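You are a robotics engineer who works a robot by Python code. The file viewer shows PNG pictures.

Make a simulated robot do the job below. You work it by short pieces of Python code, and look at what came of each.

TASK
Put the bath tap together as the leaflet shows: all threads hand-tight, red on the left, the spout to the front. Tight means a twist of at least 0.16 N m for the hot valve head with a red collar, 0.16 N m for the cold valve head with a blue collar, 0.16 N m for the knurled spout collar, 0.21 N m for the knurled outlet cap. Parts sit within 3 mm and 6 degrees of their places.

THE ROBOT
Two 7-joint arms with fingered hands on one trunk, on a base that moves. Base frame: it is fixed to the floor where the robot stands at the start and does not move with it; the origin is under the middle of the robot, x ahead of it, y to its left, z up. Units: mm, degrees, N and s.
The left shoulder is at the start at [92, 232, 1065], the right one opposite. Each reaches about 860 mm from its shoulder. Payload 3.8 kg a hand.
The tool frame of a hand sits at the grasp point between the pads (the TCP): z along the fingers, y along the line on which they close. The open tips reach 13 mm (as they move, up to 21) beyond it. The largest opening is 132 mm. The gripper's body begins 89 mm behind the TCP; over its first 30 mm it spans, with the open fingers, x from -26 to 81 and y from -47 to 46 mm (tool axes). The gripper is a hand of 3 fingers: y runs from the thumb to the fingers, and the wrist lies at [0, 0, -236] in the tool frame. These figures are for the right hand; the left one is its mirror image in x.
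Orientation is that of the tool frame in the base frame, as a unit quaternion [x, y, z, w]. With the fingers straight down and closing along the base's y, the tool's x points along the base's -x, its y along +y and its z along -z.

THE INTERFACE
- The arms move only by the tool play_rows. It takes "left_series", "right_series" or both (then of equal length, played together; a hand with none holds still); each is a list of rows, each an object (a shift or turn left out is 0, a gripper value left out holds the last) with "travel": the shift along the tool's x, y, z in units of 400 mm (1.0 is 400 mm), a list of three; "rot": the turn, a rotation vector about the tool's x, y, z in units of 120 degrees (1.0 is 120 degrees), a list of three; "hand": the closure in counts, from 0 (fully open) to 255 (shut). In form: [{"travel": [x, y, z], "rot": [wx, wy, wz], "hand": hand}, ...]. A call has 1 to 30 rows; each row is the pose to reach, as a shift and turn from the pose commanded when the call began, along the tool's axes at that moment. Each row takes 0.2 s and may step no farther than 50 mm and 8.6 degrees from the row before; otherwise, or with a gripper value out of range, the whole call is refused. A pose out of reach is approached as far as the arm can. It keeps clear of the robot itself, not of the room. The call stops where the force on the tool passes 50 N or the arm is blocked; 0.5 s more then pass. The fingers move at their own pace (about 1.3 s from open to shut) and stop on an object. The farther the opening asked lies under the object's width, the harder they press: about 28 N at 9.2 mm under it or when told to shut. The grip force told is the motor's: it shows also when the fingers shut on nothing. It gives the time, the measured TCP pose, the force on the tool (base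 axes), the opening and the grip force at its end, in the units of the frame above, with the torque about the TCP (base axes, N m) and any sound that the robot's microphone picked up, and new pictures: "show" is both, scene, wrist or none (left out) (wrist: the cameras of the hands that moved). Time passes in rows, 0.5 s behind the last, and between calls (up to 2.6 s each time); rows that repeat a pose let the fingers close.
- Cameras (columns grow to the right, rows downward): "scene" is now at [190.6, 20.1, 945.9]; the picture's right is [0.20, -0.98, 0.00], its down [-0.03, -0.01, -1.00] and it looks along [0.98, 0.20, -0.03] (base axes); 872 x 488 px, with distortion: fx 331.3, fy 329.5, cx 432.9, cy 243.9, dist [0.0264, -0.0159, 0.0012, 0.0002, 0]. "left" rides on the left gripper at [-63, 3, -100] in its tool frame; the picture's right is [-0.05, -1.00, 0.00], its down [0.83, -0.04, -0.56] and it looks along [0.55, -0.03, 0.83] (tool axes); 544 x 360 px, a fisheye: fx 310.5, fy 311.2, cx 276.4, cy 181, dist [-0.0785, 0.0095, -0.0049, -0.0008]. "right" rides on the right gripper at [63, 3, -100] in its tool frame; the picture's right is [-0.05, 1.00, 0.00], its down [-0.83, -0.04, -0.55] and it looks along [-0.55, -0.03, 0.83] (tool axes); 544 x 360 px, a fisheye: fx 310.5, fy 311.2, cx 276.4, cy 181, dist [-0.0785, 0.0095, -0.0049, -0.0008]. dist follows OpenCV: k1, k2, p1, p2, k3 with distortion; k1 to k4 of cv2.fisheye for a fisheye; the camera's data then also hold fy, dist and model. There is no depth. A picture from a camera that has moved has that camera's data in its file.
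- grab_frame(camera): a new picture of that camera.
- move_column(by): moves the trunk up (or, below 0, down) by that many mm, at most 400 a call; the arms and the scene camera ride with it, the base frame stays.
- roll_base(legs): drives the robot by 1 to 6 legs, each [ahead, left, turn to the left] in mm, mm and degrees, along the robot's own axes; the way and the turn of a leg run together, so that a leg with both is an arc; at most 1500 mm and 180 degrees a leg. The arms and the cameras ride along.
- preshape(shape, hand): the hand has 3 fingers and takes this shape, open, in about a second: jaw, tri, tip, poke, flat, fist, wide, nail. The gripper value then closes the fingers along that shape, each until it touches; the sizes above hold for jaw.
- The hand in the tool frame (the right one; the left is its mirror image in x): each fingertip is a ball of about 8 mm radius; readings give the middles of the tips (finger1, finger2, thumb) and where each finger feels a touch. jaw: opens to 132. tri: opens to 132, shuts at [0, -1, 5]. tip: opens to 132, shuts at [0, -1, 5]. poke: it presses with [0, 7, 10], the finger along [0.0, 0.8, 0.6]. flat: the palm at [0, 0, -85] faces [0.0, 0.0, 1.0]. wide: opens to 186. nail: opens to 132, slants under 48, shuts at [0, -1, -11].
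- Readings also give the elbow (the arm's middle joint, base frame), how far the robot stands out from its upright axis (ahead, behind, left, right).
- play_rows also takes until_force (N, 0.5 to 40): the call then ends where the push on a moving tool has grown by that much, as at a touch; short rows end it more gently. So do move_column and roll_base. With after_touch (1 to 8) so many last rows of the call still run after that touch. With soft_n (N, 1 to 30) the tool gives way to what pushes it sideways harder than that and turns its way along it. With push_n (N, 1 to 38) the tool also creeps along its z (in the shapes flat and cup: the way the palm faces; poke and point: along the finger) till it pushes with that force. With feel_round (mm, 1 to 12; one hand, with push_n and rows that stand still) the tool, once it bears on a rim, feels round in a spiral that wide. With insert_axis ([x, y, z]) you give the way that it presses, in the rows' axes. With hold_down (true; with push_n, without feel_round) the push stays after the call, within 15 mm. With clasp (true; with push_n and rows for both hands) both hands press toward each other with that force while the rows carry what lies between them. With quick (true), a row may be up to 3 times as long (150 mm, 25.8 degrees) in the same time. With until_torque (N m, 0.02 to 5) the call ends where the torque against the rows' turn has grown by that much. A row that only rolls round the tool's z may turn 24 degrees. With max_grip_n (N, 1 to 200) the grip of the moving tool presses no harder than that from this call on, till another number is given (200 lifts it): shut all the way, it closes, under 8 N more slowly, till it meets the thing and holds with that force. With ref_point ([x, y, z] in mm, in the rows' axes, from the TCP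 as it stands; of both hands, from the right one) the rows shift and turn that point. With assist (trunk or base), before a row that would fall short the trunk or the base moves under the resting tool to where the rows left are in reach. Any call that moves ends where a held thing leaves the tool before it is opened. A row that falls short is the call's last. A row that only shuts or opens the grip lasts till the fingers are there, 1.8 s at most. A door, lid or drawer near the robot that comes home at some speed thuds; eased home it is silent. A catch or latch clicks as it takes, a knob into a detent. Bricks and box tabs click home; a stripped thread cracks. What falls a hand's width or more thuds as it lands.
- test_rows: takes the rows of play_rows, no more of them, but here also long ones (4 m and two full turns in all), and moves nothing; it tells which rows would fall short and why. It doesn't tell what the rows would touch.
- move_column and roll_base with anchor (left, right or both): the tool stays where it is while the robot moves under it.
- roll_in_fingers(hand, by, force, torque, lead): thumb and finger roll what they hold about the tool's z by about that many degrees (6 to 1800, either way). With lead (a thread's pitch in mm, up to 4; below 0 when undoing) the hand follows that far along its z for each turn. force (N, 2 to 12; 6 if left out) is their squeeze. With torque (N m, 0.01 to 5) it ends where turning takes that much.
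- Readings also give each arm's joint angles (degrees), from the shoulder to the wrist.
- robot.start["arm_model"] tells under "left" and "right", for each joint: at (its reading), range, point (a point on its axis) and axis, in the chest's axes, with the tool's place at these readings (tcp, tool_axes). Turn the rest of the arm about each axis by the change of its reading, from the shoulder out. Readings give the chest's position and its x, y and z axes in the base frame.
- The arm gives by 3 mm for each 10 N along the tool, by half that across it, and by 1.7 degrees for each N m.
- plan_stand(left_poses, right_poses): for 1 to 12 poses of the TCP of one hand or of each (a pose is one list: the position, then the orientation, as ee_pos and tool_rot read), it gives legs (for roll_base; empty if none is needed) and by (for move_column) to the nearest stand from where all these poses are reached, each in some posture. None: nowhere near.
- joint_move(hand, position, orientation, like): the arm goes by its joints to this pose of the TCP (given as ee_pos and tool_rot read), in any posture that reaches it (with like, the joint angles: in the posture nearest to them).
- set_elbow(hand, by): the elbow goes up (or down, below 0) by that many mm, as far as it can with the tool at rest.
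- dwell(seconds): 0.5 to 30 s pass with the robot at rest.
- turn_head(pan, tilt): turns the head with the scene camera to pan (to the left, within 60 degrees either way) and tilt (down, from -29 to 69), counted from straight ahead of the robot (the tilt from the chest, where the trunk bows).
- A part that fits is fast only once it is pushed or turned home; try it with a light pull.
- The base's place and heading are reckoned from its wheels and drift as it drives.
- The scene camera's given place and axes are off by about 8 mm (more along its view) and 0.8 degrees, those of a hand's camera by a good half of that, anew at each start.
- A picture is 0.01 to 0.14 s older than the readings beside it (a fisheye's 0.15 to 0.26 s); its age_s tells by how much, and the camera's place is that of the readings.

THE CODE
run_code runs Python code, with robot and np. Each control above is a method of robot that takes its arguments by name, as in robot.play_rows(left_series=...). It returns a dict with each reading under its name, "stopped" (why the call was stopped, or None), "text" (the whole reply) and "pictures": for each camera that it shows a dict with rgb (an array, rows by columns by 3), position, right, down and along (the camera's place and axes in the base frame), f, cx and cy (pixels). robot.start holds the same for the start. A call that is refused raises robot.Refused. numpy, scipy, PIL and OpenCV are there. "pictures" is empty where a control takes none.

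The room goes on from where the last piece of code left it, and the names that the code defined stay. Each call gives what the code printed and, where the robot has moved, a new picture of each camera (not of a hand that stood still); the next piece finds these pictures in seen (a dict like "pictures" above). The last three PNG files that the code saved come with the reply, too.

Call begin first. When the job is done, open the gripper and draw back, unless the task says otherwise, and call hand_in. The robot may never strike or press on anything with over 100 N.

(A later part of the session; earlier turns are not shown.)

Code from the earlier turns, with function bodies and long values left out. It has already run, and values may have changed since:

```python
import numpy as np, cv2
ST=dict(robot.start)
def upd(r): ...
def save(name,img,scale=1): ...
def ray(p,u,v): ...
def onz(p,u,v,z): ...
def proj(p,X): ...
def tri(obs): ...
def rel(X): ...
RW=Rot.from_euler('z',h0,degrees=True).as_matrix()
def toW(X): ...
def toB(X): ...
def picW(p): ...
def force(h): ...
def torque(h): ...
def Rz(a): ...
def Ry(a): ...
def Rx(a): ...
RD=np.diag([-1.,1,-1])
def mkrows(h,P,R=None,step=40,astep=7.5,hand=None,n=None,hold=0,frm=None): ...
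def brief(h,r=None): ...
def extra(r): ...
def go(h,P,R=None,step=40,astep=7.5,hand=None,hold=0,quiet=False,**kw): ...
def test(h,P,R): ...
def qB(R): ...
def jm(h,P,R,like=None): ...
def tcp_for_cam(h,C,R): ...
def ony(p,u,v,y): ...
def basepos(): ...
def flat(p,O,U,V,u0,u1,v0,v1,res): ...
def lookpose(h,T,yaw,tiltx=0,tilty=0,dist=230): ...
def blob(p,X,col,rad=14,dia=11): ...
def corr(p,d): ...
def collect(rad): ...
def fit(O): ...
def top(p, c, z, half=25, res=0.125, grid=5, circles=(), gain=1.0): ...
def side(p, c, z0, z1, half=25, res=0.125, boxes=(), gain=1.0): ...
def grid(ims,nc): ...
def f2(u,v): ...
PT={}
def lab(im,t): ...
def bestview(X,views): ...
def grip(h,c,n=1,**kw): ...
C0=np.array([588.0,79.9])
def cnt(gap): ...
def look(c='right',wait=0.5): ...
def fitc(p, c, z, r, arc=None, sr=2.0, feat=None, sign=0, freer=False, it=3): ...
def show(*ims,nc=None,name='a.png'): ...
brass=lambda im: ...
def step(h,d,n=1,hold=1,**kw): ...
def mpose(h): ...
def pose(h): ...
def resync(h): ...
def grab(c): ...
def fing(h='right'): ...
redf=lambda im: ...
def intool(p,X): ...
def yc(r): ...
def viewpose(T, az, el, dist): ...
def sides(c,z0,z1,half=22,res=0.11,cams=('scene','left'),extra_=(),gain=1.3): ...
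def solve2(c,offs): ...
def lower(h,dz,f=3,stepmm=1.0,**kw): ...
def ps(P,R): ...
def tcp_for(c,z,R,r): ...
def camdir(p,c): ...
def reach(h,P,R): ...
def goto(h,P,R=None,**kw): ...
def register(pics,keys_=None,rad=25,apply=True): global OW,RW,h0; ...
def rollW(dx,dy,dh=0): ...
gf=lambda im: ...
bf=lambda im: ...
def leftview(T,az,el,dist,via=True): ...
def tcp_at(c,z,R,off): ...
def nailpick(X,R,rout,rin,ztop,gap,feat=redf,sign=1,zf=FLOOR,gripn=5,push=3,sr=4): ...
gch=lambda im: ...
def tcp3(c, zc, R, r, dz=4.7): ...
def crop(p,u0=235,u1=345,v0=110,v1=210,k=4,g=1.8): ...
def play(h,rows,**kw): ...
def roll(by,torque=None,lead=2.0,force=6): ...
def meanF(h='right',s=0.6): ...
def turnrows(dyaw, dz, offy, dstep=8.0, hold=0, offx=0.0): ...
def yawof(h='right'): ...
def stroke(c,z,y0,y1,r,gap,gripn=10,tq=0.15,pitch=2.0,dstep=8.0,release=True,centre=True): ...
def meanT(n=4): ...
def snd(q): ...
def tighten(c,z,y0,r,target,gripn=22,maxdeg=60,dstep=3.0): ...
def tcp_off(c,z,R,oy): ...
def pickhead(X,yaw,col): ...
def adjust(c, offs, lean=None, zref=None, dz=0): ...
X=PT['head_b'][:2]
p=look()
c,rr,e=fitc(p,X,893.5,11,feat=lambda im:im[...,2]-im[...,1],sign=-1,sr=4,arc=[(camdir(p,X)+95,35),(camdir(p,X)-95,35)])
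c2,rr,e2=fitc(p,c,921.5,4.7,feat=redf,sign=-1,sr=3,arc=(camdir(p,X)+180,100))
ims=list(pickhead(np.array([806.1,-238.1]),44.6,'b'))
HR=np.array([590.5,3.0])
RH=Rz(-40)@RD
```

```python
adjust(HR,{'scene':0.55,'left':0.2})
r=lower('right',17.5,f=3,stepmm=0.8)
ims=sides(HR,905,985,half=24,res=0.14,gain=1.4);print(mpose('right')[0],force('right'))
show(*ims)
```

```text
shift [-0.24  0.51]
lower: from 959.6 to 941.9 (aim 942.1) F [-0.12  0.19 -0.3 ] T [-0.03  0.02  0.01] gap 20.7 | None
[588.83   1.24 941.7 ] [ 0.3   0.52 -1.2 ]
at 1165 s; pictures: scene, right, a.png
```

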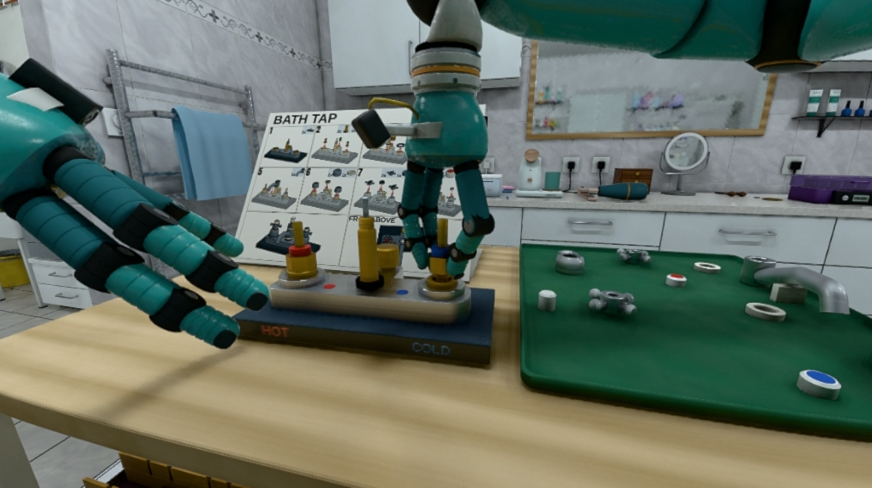

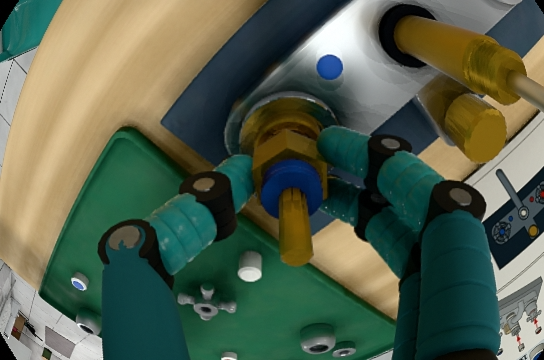

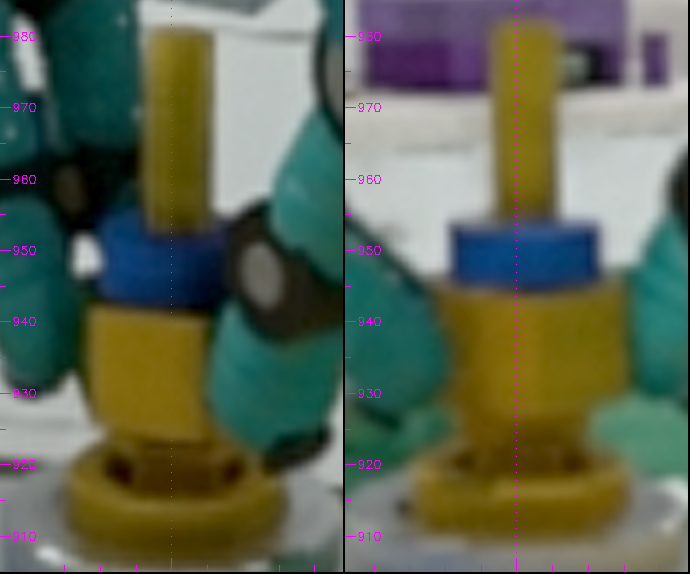

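```python
adjust(HR,{'scene':0.3,'left':0.4})
r=play('right',[{}]*8,push_n=3);brief('right',r)
ims=sides(HR,905,985,half=24,res=0.14,gain=1.4);print(mpose('right')[0],RW.T@np.array(ST['right_mean force']),torque('right'))
q=play('right',turnrows(-105,0,0.7,offx=0.3,dstep=6,hold=1),push_n=3,until_torque=0.12);brief('right',q);print(yawof());fing();extra(q)
ims+=sides(HR,905,985,half=24,res=0.14,gain=1.4)
show(*ims)
```

```text
shift [0.21 0.36]
right p [590.19   1.61 938.1 ] z [ 0.01  0.01 -1.  ] y [0.65 0.76 0.01] F [0.5  0.06 3.1 ] T [ 0.    0.02 -0.02] gap 20.1 gf 9.7 stop None
[590.19   1.61 938.1 ] [ 0.74 -0.15  2.59] [-0.01  0.03  0.02]
right p [588.05   3.3  939.3 ] z [ 0.   -0.01 -1.  ] y [ 0.57 -0.82  0.01] F [-0.3   1.09  0.5 ] T [ 0.02 -0.02  0.05] gap 20.1 gf 9.9 stop None
-145.23672242216884
  gap 20.1 gf 9.9 tips [[11.3, 18.2, 4.3], [-12.2, 17.4, 5.2], [-0.1, -19.4, 3.6]] ['right_touch: [[10.3, 13.9, 5.0], [-6.0, 12.7, 5.2], [0.3, -13.3, 4.5]]']
  >> right_touch: [[10.3, 13.9, 5.0], [-6.0, 12.7, 5.2], [0.3, -13.3, 4.5]] | right joints allow a turn about the tool's z of: [0.0, -330.0] | stops so far: 1
at 1172 s; pictures: scene, right, a.png
```

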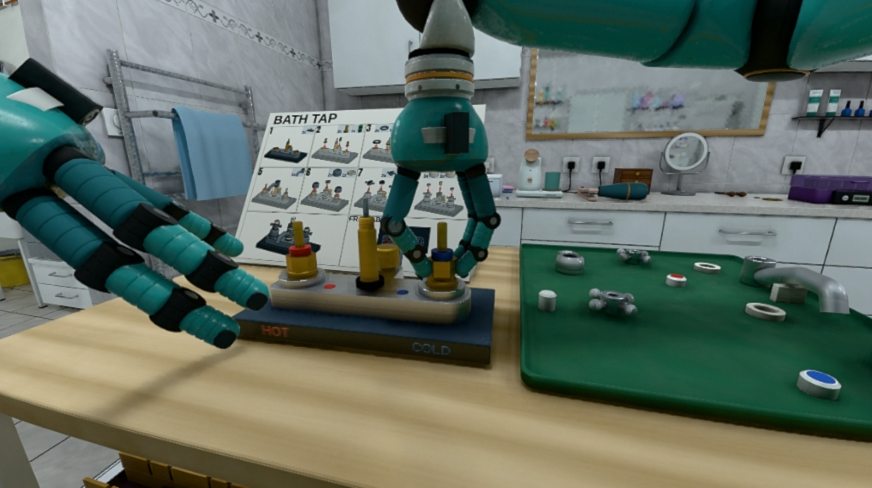

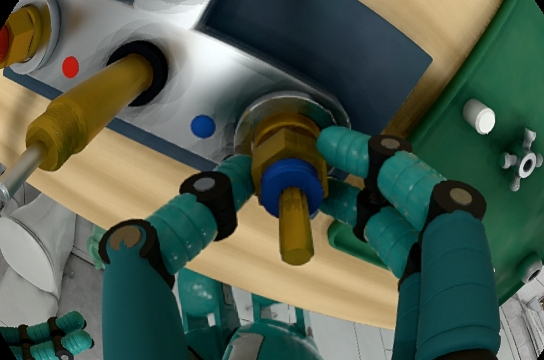

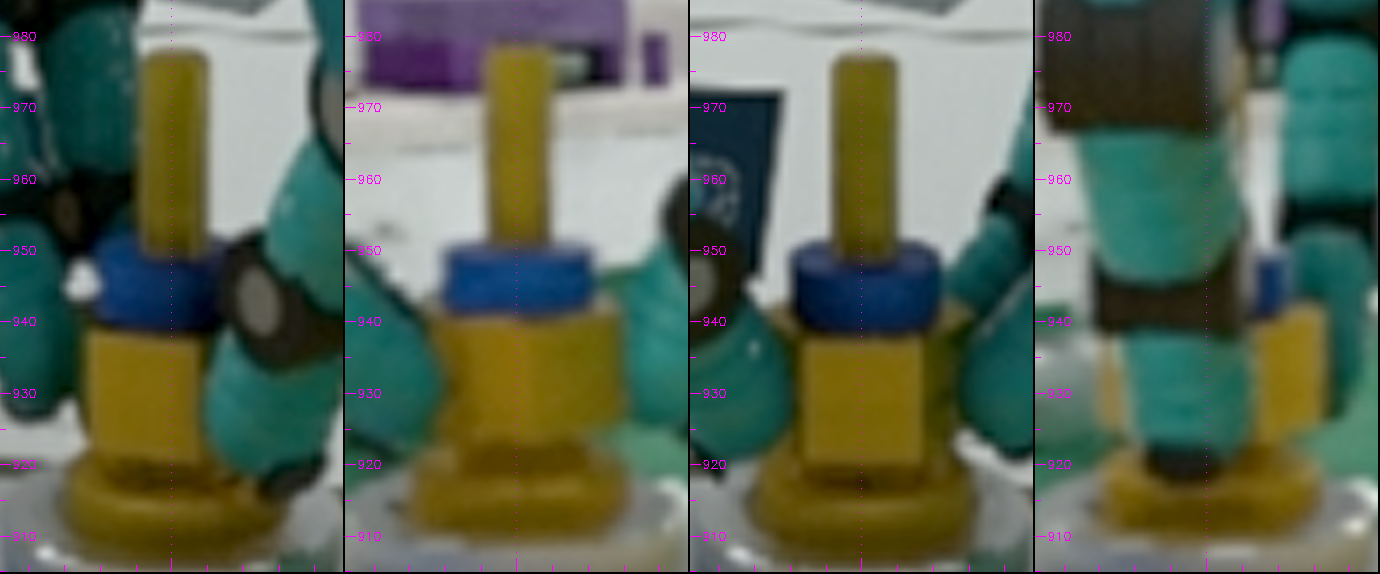

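```python
grip('right',cnt(35),2);resync('right')
cc=np.array([589.8,2.6]);z=937.5
for i in range(20):
    cc,q,a=stroke(cc,z,-77.5,-137.5,40,35,gripn=12,tq=0.10)
    z=max(z-0.3,932.5)
    if q['stopped']: break
yend=yawof();print(yend)
q=play('right',turnrows(-110-yawof(),0,0.5)) if abs(yawof()+110)>3 else None
ims=sides(HR,905,985,half=24,res=0.14,gain=1.4)
show(*ims)
```

```text
stroke F [-0.53 -0.44 -0.12] gap 23.0 gf 11.8 -> yaw -137 z 936.1 F [-1.69 -4.56  0.2 ] Tz 0.04 |  []
stroke F [-0.22  0.08  0.05] gap 21.9 gf 11.9 -> yaw -137 z 937.0 F [-1.48 -5.6   0.  ] Tz 0.03 |  []
stroke F [-0.32  1.77 -0.04] gap 22.8 gf 12.0 -> yaw -138 z 935.7 F [-1.16  3.2  -0.2 ] Tz 0.02 |  []
stroke F [-0.65 -0.96  0.12] gap 20.2 gf 12.2 -> yaw -138 z 936.0 F [-2.2  -2.43 -0.6 ] Tz 0.02 |  []
stroke F [ 0.03 -1.16  0.25] gap 20.1 gf 12.2 -> yaw -138 z 935.7 F [0.   1.61 2.3 ] Tz 0.04 |  []
stroke F [-1.56 -1.21  0.07] gap 20.2 gf 11.6 -> yaw -137 z 935.7 F [-0.61  1.15  0.7 ] Tz 0.04 |  []
stroke F [ 0.4 -0.4  0. ] gap 23.0 gf 8.0 -> yaw -138 z 934.1 F [ 0.82 -0.58  0.4 ] Tz 0.04 |  []
stroke F [-0.74 -0.8  -0.38] gap 21.4 gf 11.8 -> yaw -138 z 934.7 F [0.4 1.5 0.2] Tz 0.04 |  []
stroke F [ 1.09 -0.55  0.02] gap 21.6 gf 12.4 -> yaw -137 z 934.7 F [-2.49 -0.53  0.  ] Tz 0.02 |  []
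stroke F [ 0.4  -0.65 -0.08] gap 21.8 gf 11.6 -> yaw -137 z 934.7 F [-2.62 -1.15 -0.1 ] Tz 0.00 |  []
stroke F [ 0.45 -0.38 -0.07] gap 21.1 gf 11.6 -> yaw -138 z 934.0 F [-1.8  -0.93  2.3 ] Tz 0.00 |  []
stroke F [ 0.65 -0.54  0.11] gap 21.7 gf 11.6 -> yaw -138 z 933.6 F [ 0.39 -2.53 -0.4 ] Tz 0.03 |  []
stroke F [-0.26 -0.71  1.03] gap 20.5 gf 12.1 -> yaw -138 z 934.1 F [-3.52  0.29  0.2 ] Tz 0.00 |  []
stroke F [-0.24 -0.48 -0.16] gap 21.7 gf 12.0 -> yaw -138 z 934.2 F [ 1.9   2.71 -0.7 ] Tz 0.00 |  []
stroke F [-0.46 -1.02 -0.01] gap 20.1 gf 12.0 -> yaw -137 z 931.2 F [-3.53  0.07  0.1 ] Tz 0.08 |  []
!! off by [-3.44 -1.44  0.2 ]
  >> right joints allow a turn about the tool's z of: [70.0, -270.0] | stops so far: 1
stroke F [ 1.3  -0.34 -0.1 ] gap 22.3 gf 11.9 -> yaw -137 z 932.4 F [ 0.84 -1.75  0.5 ] Tz 0.01 |  []
!! off by [0.56 3.79 0.47]
  >> right joints allow a turn about the tool's z of: [70.0, -270.0] | stops so far: 1
stroke F [-0.2  -1.09  1.07] gap 19.5 gf 12.2 -> yaw -102 z 932.1 F [-0.78 -0.36  0.3 ] Tz -0.04 | stopped in row 5 (right hand): the torque grew by the amount asked; th []
-101.84176865848463
at 1329 s; pictures: scene, right, a.png
```

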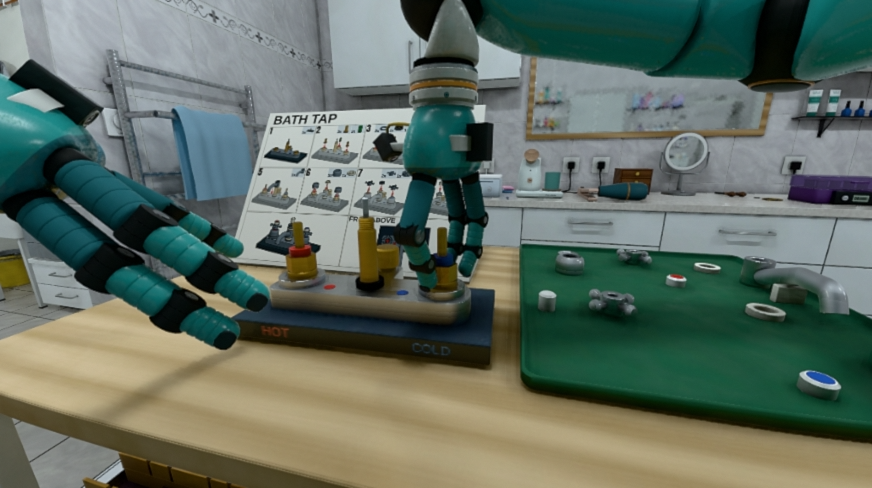

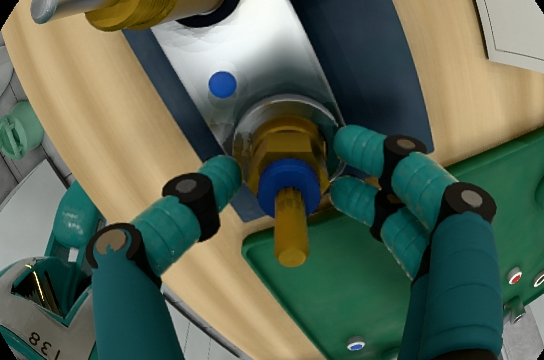

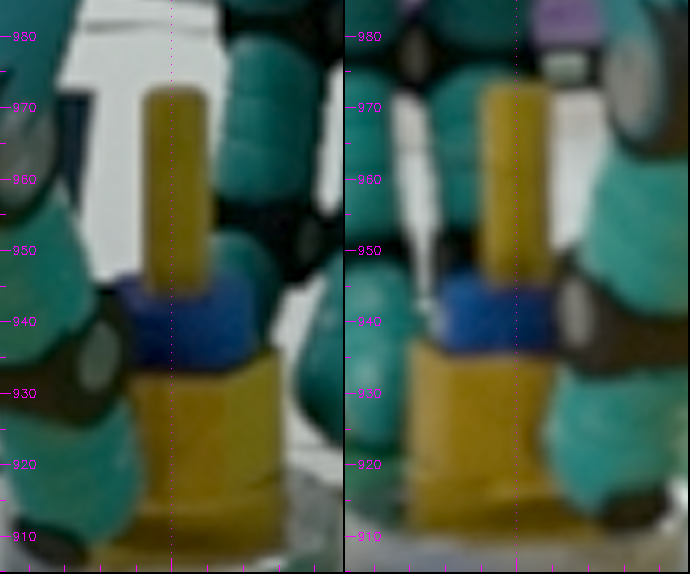

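```python
log=tighten(np.array([589.8,2.2]),933,-79.5,40,0.23,gripn=22,maxdeg=50)
print(meanT(4))
```

```text
gap 21.2 gf 15.7 tips [[11.9, 18.8, 5.0], [-12.0, 17.7, 4.8], [-0.4, -18.5, 4.3]] ['right_touch: [[7.3, 15.2, 5.6], [-8.2, 14.1, 5.1], [0.0, -11.8, 4.9]]']
3.0 Tz 0.066 F [-1.08  2.27 -0.  ] gap 21.3 [] 
6.0 Tz 0.157 F [-2.08 -0.58 -1.96] gap 21.3 [] 
9.0 Tz 0.073 F [-1.24  0.26 -0.25] gap 20.4 [] 
12.0 Tz 0.131 F [-2.45 -2.9   0.18] gap 20.0 [] 
15.0 Tz 0.192 F [-2.31 -2.88 -1.77] gap 19.6 [] 
17.0 Tz 0.205 F [-4.17 -3.5  -1.84] gap 18.8 [] 
19.0 Tz 0.218 F [-4.07 -3.09 -1.73] gap 19.2 [] 
21.0 Tz 0.255 F [-4.21 -3.39 -0.01] gap 18.8 [] 
(array([-0.04, -0.06,  0.27]), array([-4.18, -3.11,  0.01]))
at 1357 s; pictures: scene, right
```

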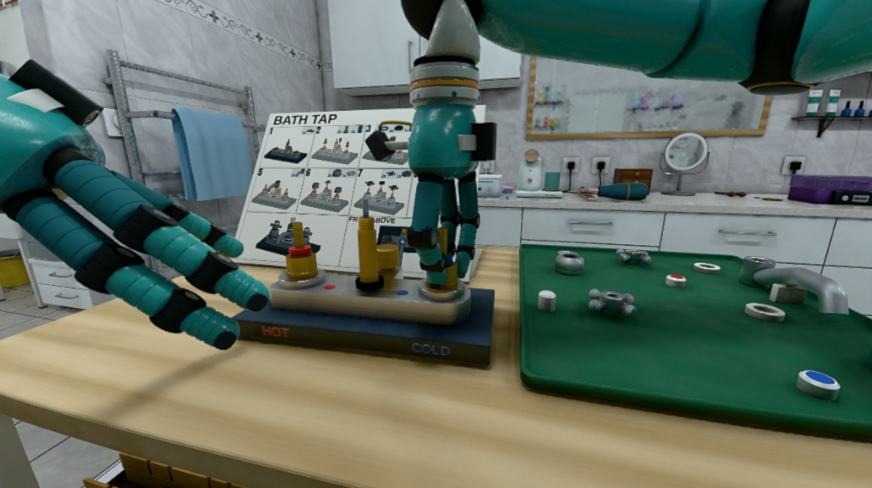

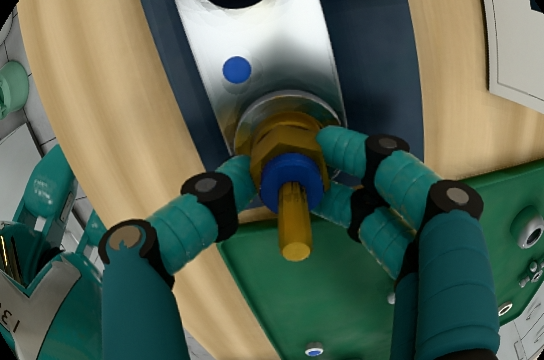

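```python
grip('right',cnt(35),2)
go('right',pose('right')[0]+[0,0,110],step=8,quiet=True)
goto('right',[660,-200,1030],RD,step=25)
upd(robot.preshape(shape='nail',hand='right'));grip('right',cnt(40))
X=np.array([709.5,-339.5])
RWn=Rz(-60)@RD
goto('right',tcp_for(X,960,RWn,16.7),RWn,step=20)
goto('right',tcp_for(X,925,RWn,16.7),RWn,step=10)
p=look()
c,rr,e=fitc(p,X,871,16.7,feat=redf,sign=-1,sr=4,freer=True,arc=(camdir(p,X)+180,110));print(c,rr,e)
c2,rr2,e=fitc(p,c,871,10,feat=redf,sign=1,sr=2,freer=True);print(c2,rr2,e)
show(top(p,c,871,half=90,res=0.4,grid=10,circles=(rr,),gain=1.2),top(p,c,871,half=22,res=0.1,circles=(rr,rr2)))
```

```text
[ 707.95 -341.79] 16.215412649662134 0.05933804090603688
[ 707.88 -341.74] 9.969161338557152 0.09416615994641266
at 1376 s; pictures: scene, right, a.png
```

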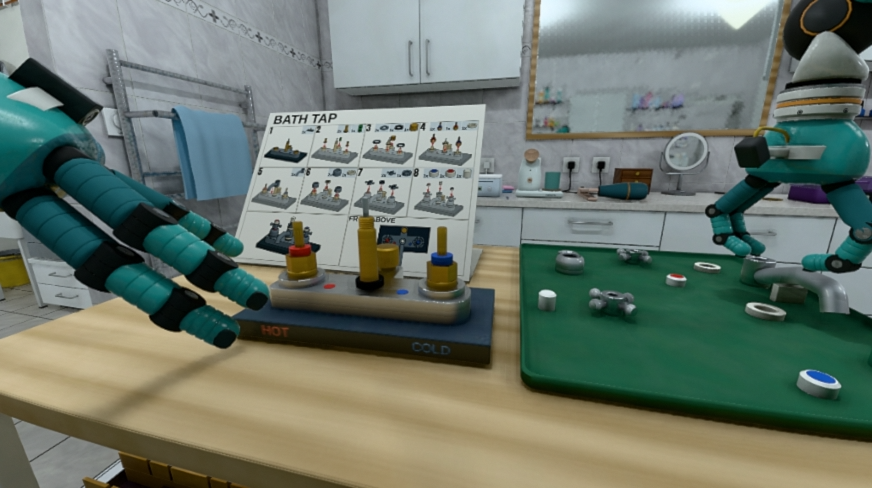

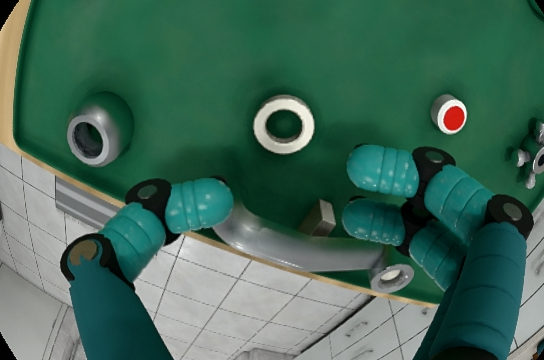

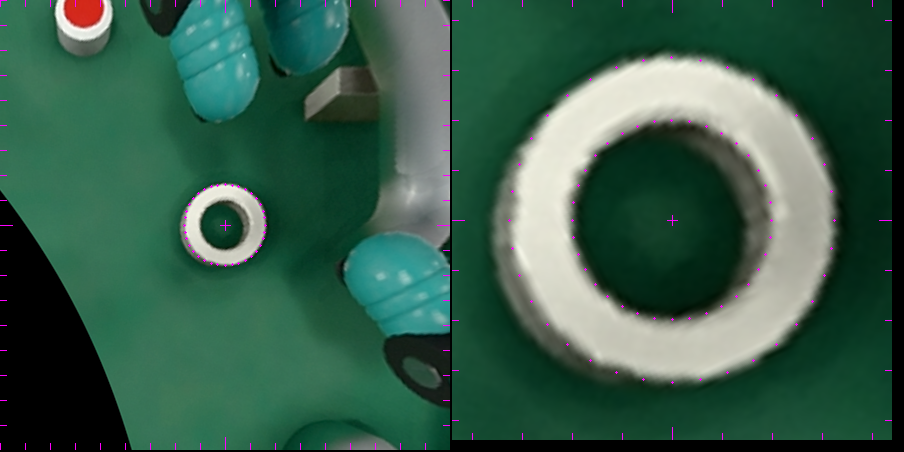

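```python
im=nailpick(np.array([707.9,-341.8]),RWn,16.2,10,871,37,sr=2.5)
r=go('right',pose('right')[0]+[0,0,10],step=4,hold=3);fing()
p=grab('right');zz=p['tcp'][2]+9
c2,rr2,e2=fitc(p,p['tcp'],zz,10,feat=redf,sign=1,sr=3,freer=True);print(c2,rr2,e2,intool(p,np.r_[c2,zz]))
show(top(p,c2,zz,half=30,res=0.15,circles=(16.2,10),gain=1.0))
```

```text
found [ 708.24 -341.  ] 0.09358696204137597
lower: from 873.9 to 862.4 (aim 859.9) F [-0.73 -0.27  0.6 ] T [-0.01 -0.02 -0.01] gap 36.7 | stopped in row 21 (right hand): the force on the tool changed by as much as was asked; the commanded pose now lies on the row's line, as far along as the tool got
  gap 37.7 gf 0.1 tips [[11.8, 25.9, -10.9], [-12.0, 27.3, -11.2], [-0.2, -27.9, -12.1]] ['right_touch: [[10.4, 22.5, -3.4], [-12.6, 22.0, -3.0], -]']
right p [ 706.34 -342.52  861.4 ] z [-0.  0. -1.] y [0.87 0.5  0.  ] F [-0.17 -0.71  4.5 ] T [0.   0.02 0.03] gap 23.7 gf 4.7 stop None
  gap 23.7 gf 4.7 tips [[12.1, 19.4, -11.6], [-11.9, 19.0, -10.8], [0.4, -21.9, -12.4]] ['right_touch: [[8.6, 15.3, -6.3], [-8.3, 13.9, -7.0], [0.6, -17.0, -10.3]]']
right p [ 707.14 -342.68  870.31] z [-0.  0. -1.] y [ 0.87  0.5  -0.  ] F [ 0.06  0.31 -0.7 ] T [0.   0.   0.01] gap 23.7 gf 5.2 stop None
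  >> left_mean force: [-0.08, -0.13, -0.11] | right_mean force: [-0.25, -0.22, 0.0] | right_touch: [[7.0, 13.6, -7.0], [-7.2, 12.6, -8.8], [0.5, -14.9, -10.8]] | right joints allow a turn about the tool's z of: [190.0, -190.0] | stops so far: 1
  gap 23.7 gf 5.2 tips [[12.1, 19.4, -11.6], [-11.9, 19.0, -10.8], [0.4, -21.9, -12.4]] ['right_touch: [[7.0, 13.6, -7.0], [-7.2, 12.6, -8.8], [0.5, -14.9, -10.8]]']
[ 707.   -343.18] 9.943015872530049 0.05968240799855309 [-0.64 -0.13 -9.  ]
at 1390 s; pictures: scene, right, a.png
```

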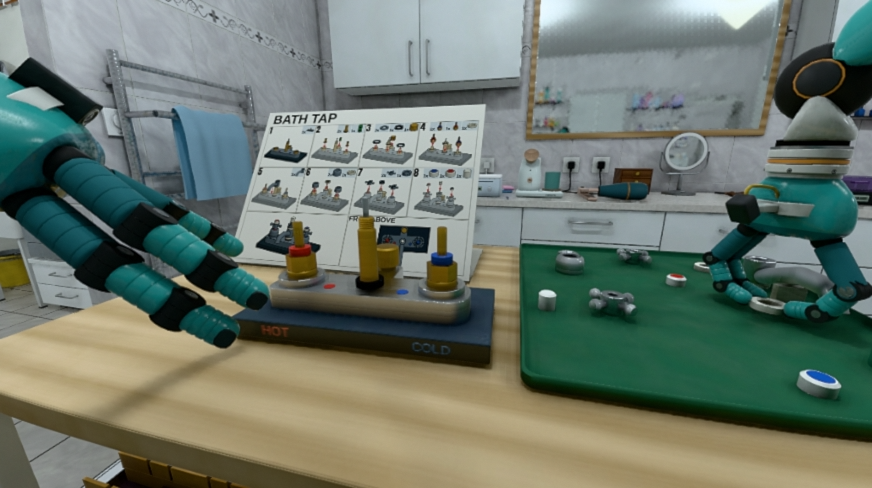

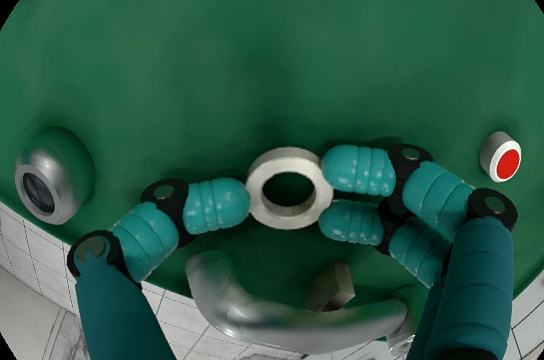

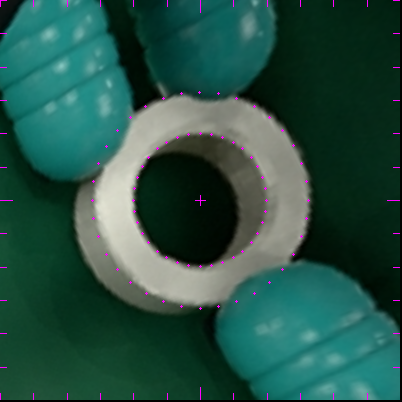

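```python
resync('right');brief('right');fing()
p0=look()
P,R=pose('right')
go('right',P+[0,0,80],step=8);fing()
p1=look()
show(crop(p0,200,380,90,230,3),crop(p1,200,380,90,230,3))
```

```text
right p [ 707.89 -342.83  869.3 ] z [-0.  0. -1.] y [ 0.87  0.5  -0.  ] F [ 0.06  0.31 -0.7 ] T [0.   0.   0.01] gap 23.7 gf 5.2 stop None
  gap 23.7 gf 5.2 tips [[12.1, 19.4, -11.6], [-11.9, 19.0, -10.8], [0.4, -21.9, -12.4]] ['right_touch: [[7.0, 13.6, -7.0], [-7.2, 12.6, -8.8], [0.5, -14.9, -10.8]]']
right p [ 707.46 -341.89  949.9 ] z [-0.  0. -1.] y [0.87 0.5  0.  ] F [-0.55 -0.95 -1.4 ] T [-0.    0.01 -0.02] gap 23.7 gf 5.0 stop None
  >> right_touch: [[7.0, 14.1, -6.9], [-7.4, 13.1, -8.8], [0.1, -15.4, -10.7]] | right joints allow a turn about the tool's z of: [180.0, -190.0] | stops so far: 1
  gap 23.7 gf 5.0 tips [[12.1, 19.4, -11.6], [-11.9, 19.0, -10.8], [0.4, -21.9, -12.4]] ['right_touch: [[7.0, 14.1, -6.9], [-7.4, 13.1, -8.8], [0.1, -15.4, -10.7]]']
at 1393 s; pictures: scene, right, a.png
```

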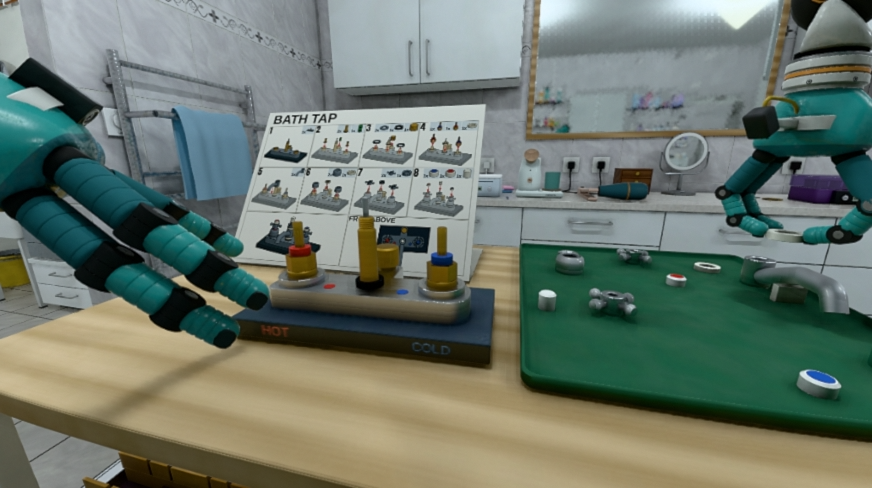

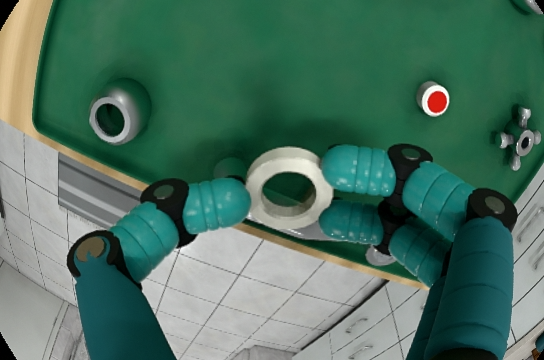

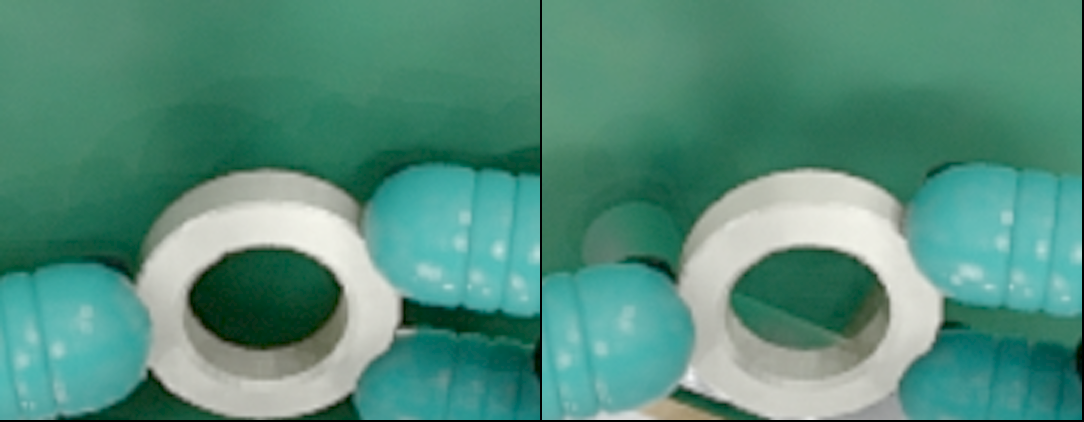

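```python
leftview([C0[0],C0[1],975],128,10,290)
P,R=pose('right')
go('right',[P[0],P[1],1025],step=10,quiet=True);fing()
print(reach('right',np.array([C0[0],C0[1],1025]),R))
go('right',[C0[0],C0[1],1025],step=14);fing()
p1=look()
ims=sides(C0,985,1045,half=28,res=0.14)
show(*ims,crop(p1,200,380,90,230,3))
```

```text
gap 23.5 gf 3.4 tips [[12.1, 19.4, -11.6], [-12.4, 18.7, -11.2], [-1.0, -23.0, -11.3]] ['right_touch: [[7.4, 13.9, -7.8], [-6.9, 12.9, -7.5], [0.0, -16.7, -10.3]]']
(True, 'every row is in reach')
right p [ 587.08   80.04 1021.8 ] z [-0.  0. -1.] y [ 0.87  0.5  -0.  ] F [ 0.11  0.4  -0.5 ] T [-0.01  0.04 -0.03] gap 23.5 gf 4.6 stop None
  >> right_touch: [[6.9, 13.2, -7.4], [-6.3, 13.4, -8.2], [0.6, -15.1, -11.5]] | right joints allow a turn about the tool's z of: [90.0, -250.0] | stops so far: 1
  gap 23.5 gf 4.6 tips [[12.1, 19.4, -11.6], [-12.0, 19.1, -10.6], [0.6, -21.6, -11.7]] ['right_touch: [[6.9, 13.2, -7.4], [-6.3, 13.4, -8.2], [0.6, -15.1, -11.5]]']
at 1411 s; pictures: scene, right, left, a.png
```

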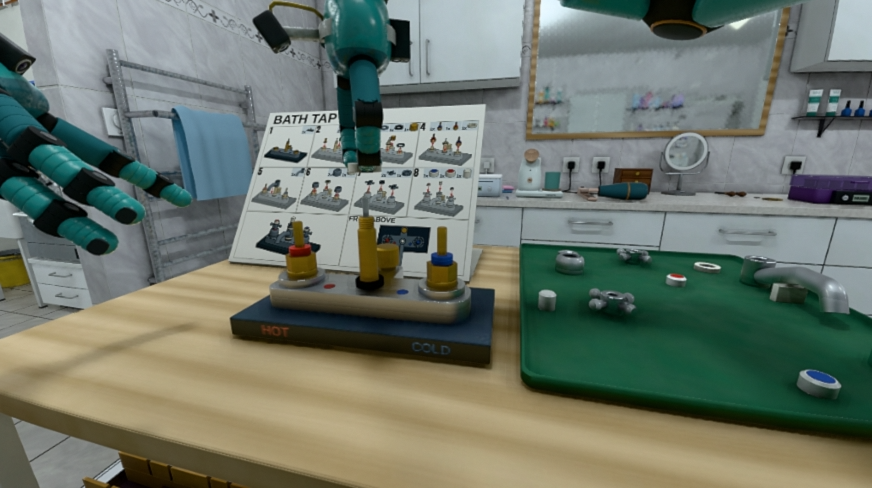

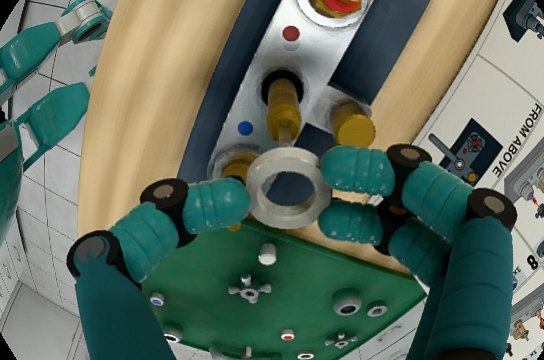

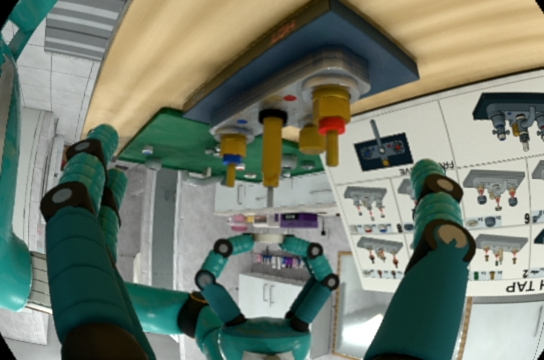

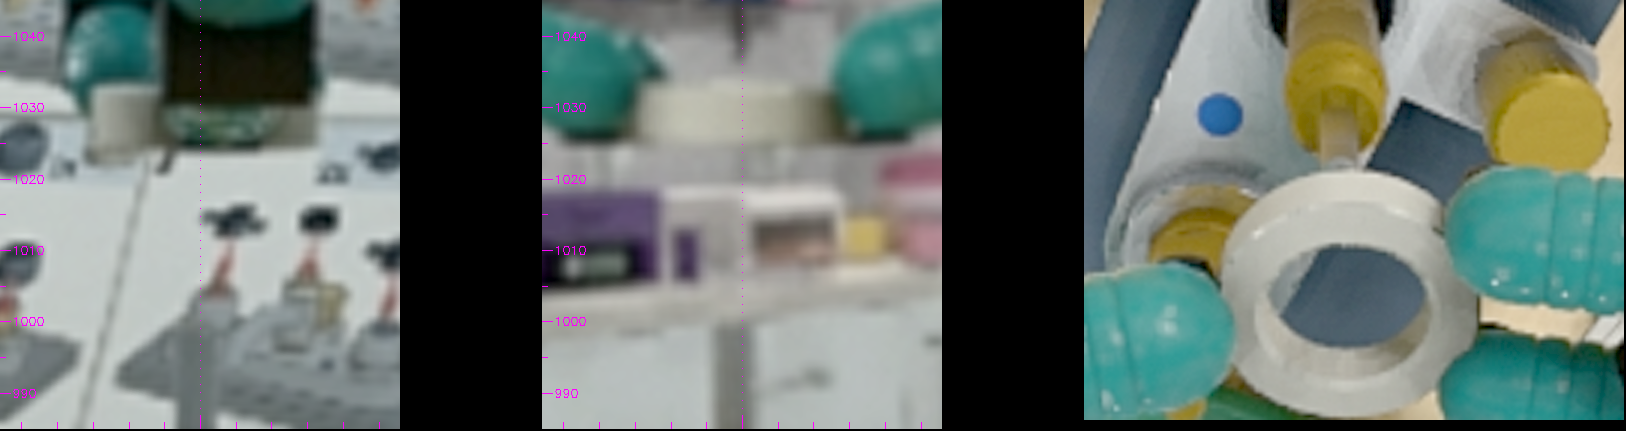

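```python
P,R=pose('right')
go('right',[P[0],P[1],984],Rz(-33)@RD,step=4,astep=3,hold=1);fing()
ims=sides(C0,955,1010,half=28,res=0.12)
p1=grab('right')
show(*ims,crop(p1,200,380,90,230,3))
```

```text
right p [586.56  81.4  984.67] z [ 0.    0.01 -1.  ] y [0.55 0.84 0.01] F [ 0.27 -0.73 -0.9 ] T [-0.07  0.02 -0.03] gap 23.5 gf 5.0 stop None
  >> right_touch: [[6.5, 13.9, -7.3], [-6.8, 12.7, -7.7], [0.9, -15.0, -10.7]] | right joints allow a turn about the tool's z of: [120.0, -220.0] | stops so far: 1
  gap 23.5 gf 5.0 tips [[12.1, 19.4, -11.6], [-12.0, 19.1, -10.6], [0.6, -21.6, -11.7]] ['right_touch: [[6.5, 13.9, -7.3], [-6.8, 12.7, -7.7], [0.9, -15.0, -10.7]]']
at 1414 s; pictures: scene, right, a.png
```

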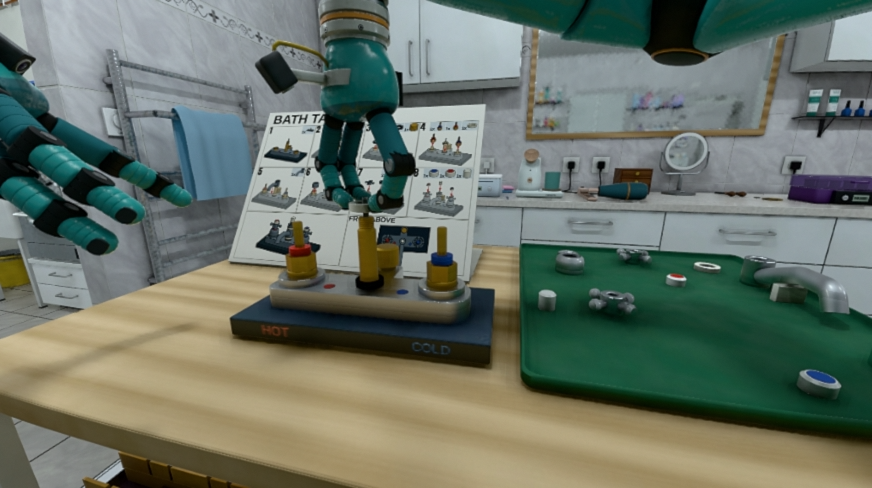

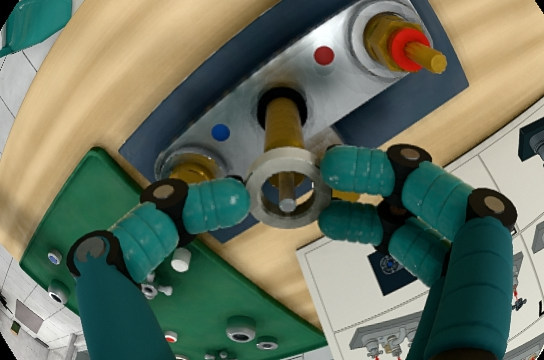

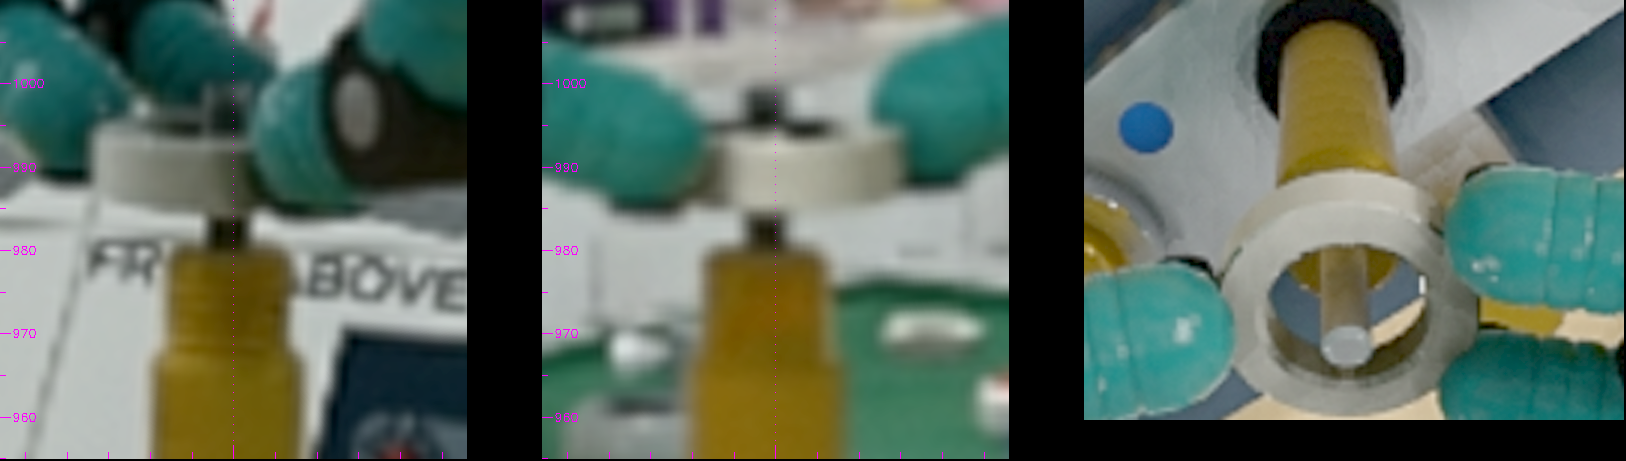

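```python
r=lower('right',14,f=2.0,stepmm=1.0);fing()
ims=sides(C0,950,1005,half=28,res=0.12)
p1=grab('right')
show(*ims,crop(p1,200,380,90,230,3))
```

```text
lower: from 984.7 to 973.5 (aim 970.7) F [-0.06  0.5  -0.2 ] T [-0.    0.01  0.  ] gap 23.5 | None
  gap 23.5 gf 4.2 tips [[12.1, 19.4, -11.6], [-12.0, 19.1, -10.6], [0.6, -21.6, -11.7]] ['right_touch: [[6.9, 14.3, -6.8], [-6.8, 13.2, -8.7], [-0.6, -14.4, -11.0]]']
at 1418 s; pictures: scene, right, a.png
```

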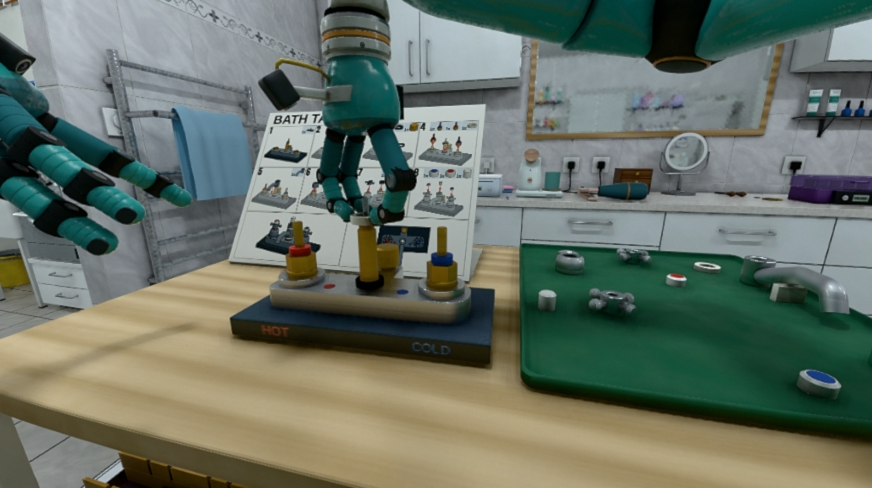

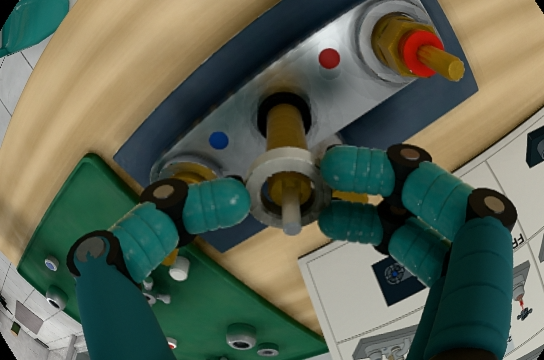

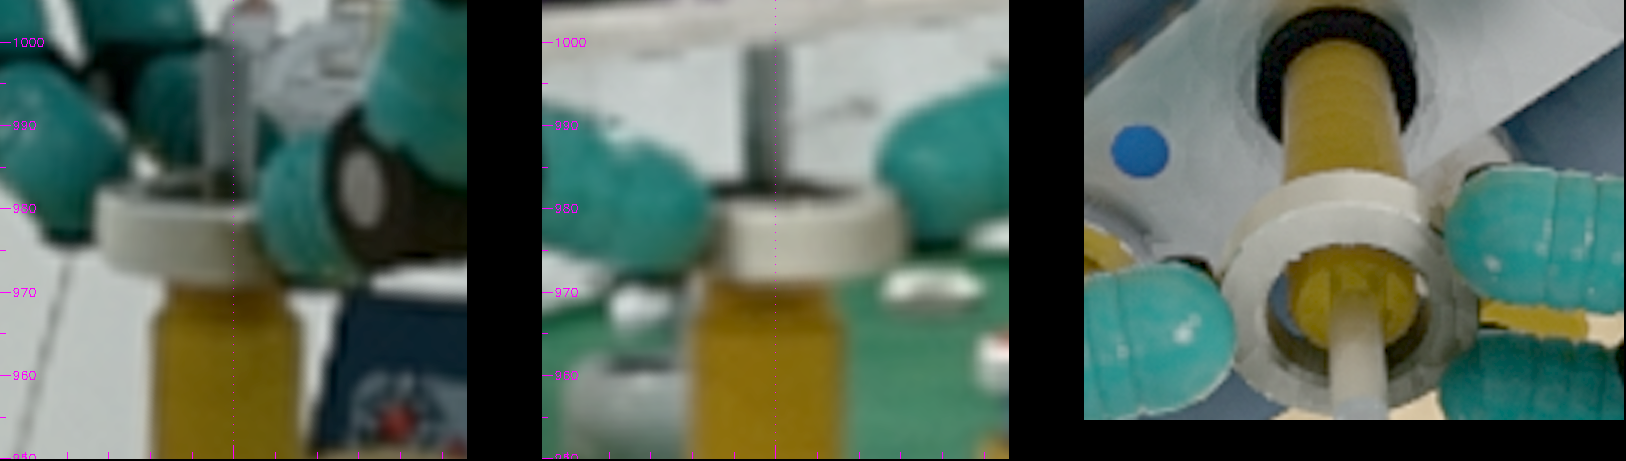

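```python
adjust(C0,{'scene':0.5,'left':0.5})
r=lower('right',12,f=1.8,stepmm=0.7);fing()
ims=sides(C0,940,995,half=28,res=0.12)
p1=grab('right')
show(*ims,crop(p1,200,380,90,230,3))
```

```text
shift [0.14 0.62]
lower: from 973.6 to 961.0 (aim 961.6) F [ 0.33 -0.42  0.  ] T [ 0.    0.01 -0.03] gap 23.5 | None
  gap 23.5 gf 4.6 tips [[12.1, 19.4, -11.6], [-12.0, 19.1, -10.6], [0.6, -21.6, -11.7]] ['right_touch: [[7.0, 14.5, -7.6], [-6.9, 12.7, -8.0], [0.7, -15.1, -9.7]]']
at 1423 s; pictures: scene, right, a.png
```

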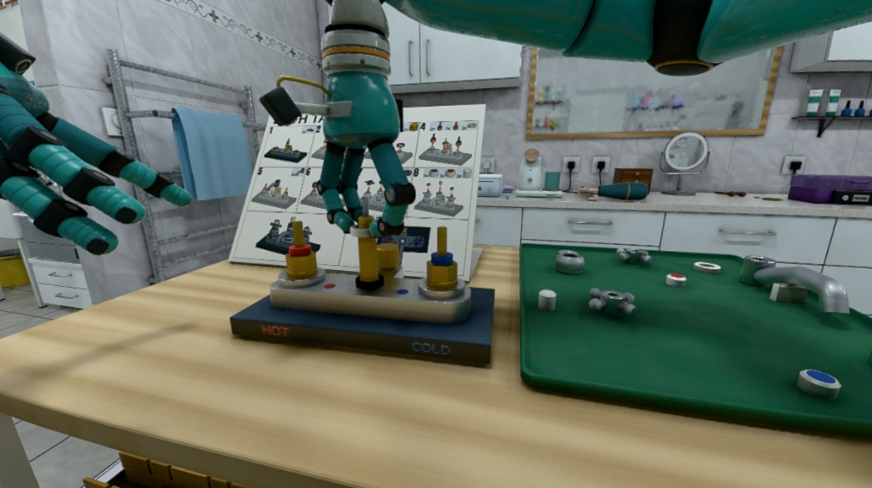

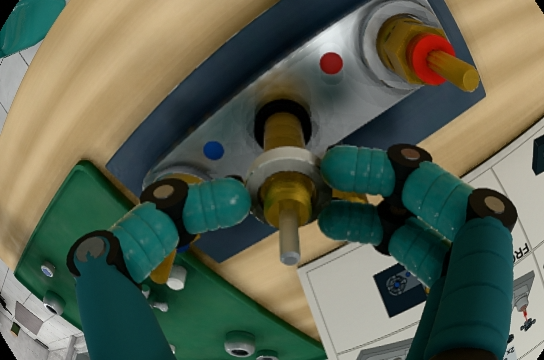

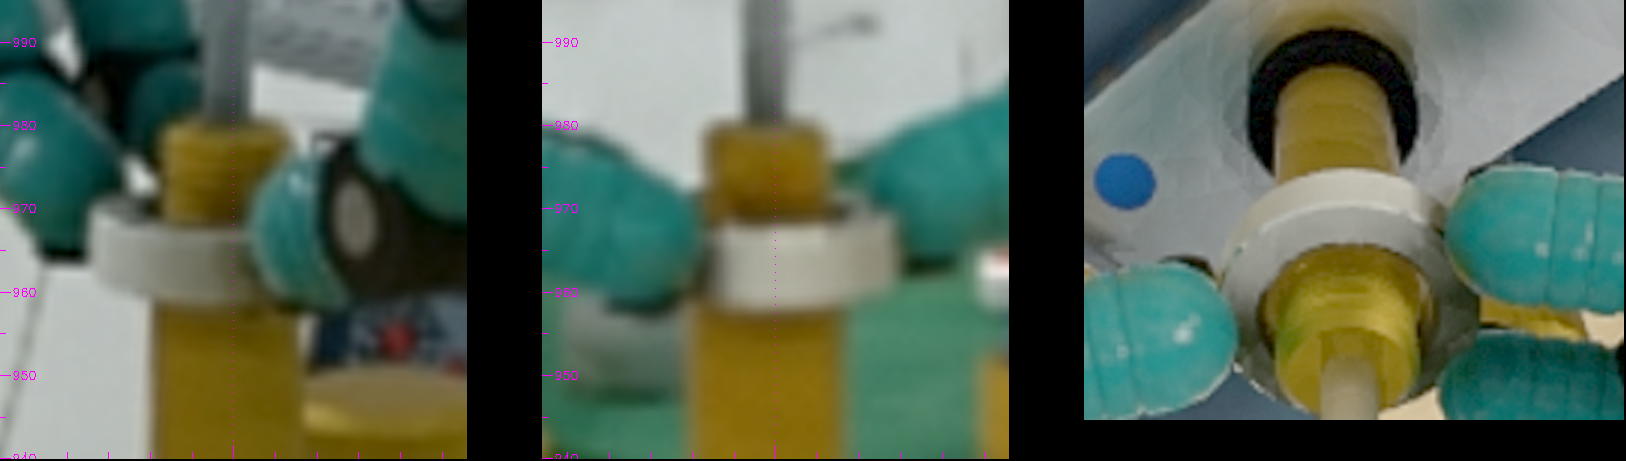

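```python
r=lower('right',22,f=2.0,stepmm=1.2);fing()
ims0=sides(C0,905,965,half=40,res=0.2)
if not r['stopped']:
    r=lower('right',pose('right')[0][2]-919,f=2.0,stepmm=1.0);fing()
ims=sides(C0,905,965,half=40,res=0.2)
show(*ims0,*ims,nc=2)
```

```text
lower: from 961.0 to 953.3 (aim 939.0) F [-0.1  -0.17 -0.4 ] T [-0.   -0.04 -0.01] gap 23.5 | stopped in row 8 (right hand): the force on the tool changed by as much as was asked; the commanded pose now lies on the row's line, as far along as the tool got
  gap 23.5 gf 5.2 tips [[12.1, 19.4, -11.6], [-11.3, 17.6, -11.0], [0.6, -21.6, -11.7]] ['right_touch: [[7.3, 14.3, -8.4], [-6.8, 13.3, -6.9], [0.4, -14.6, -10.2]]']
at 1426 s; pictures: scene, right, a.png
```

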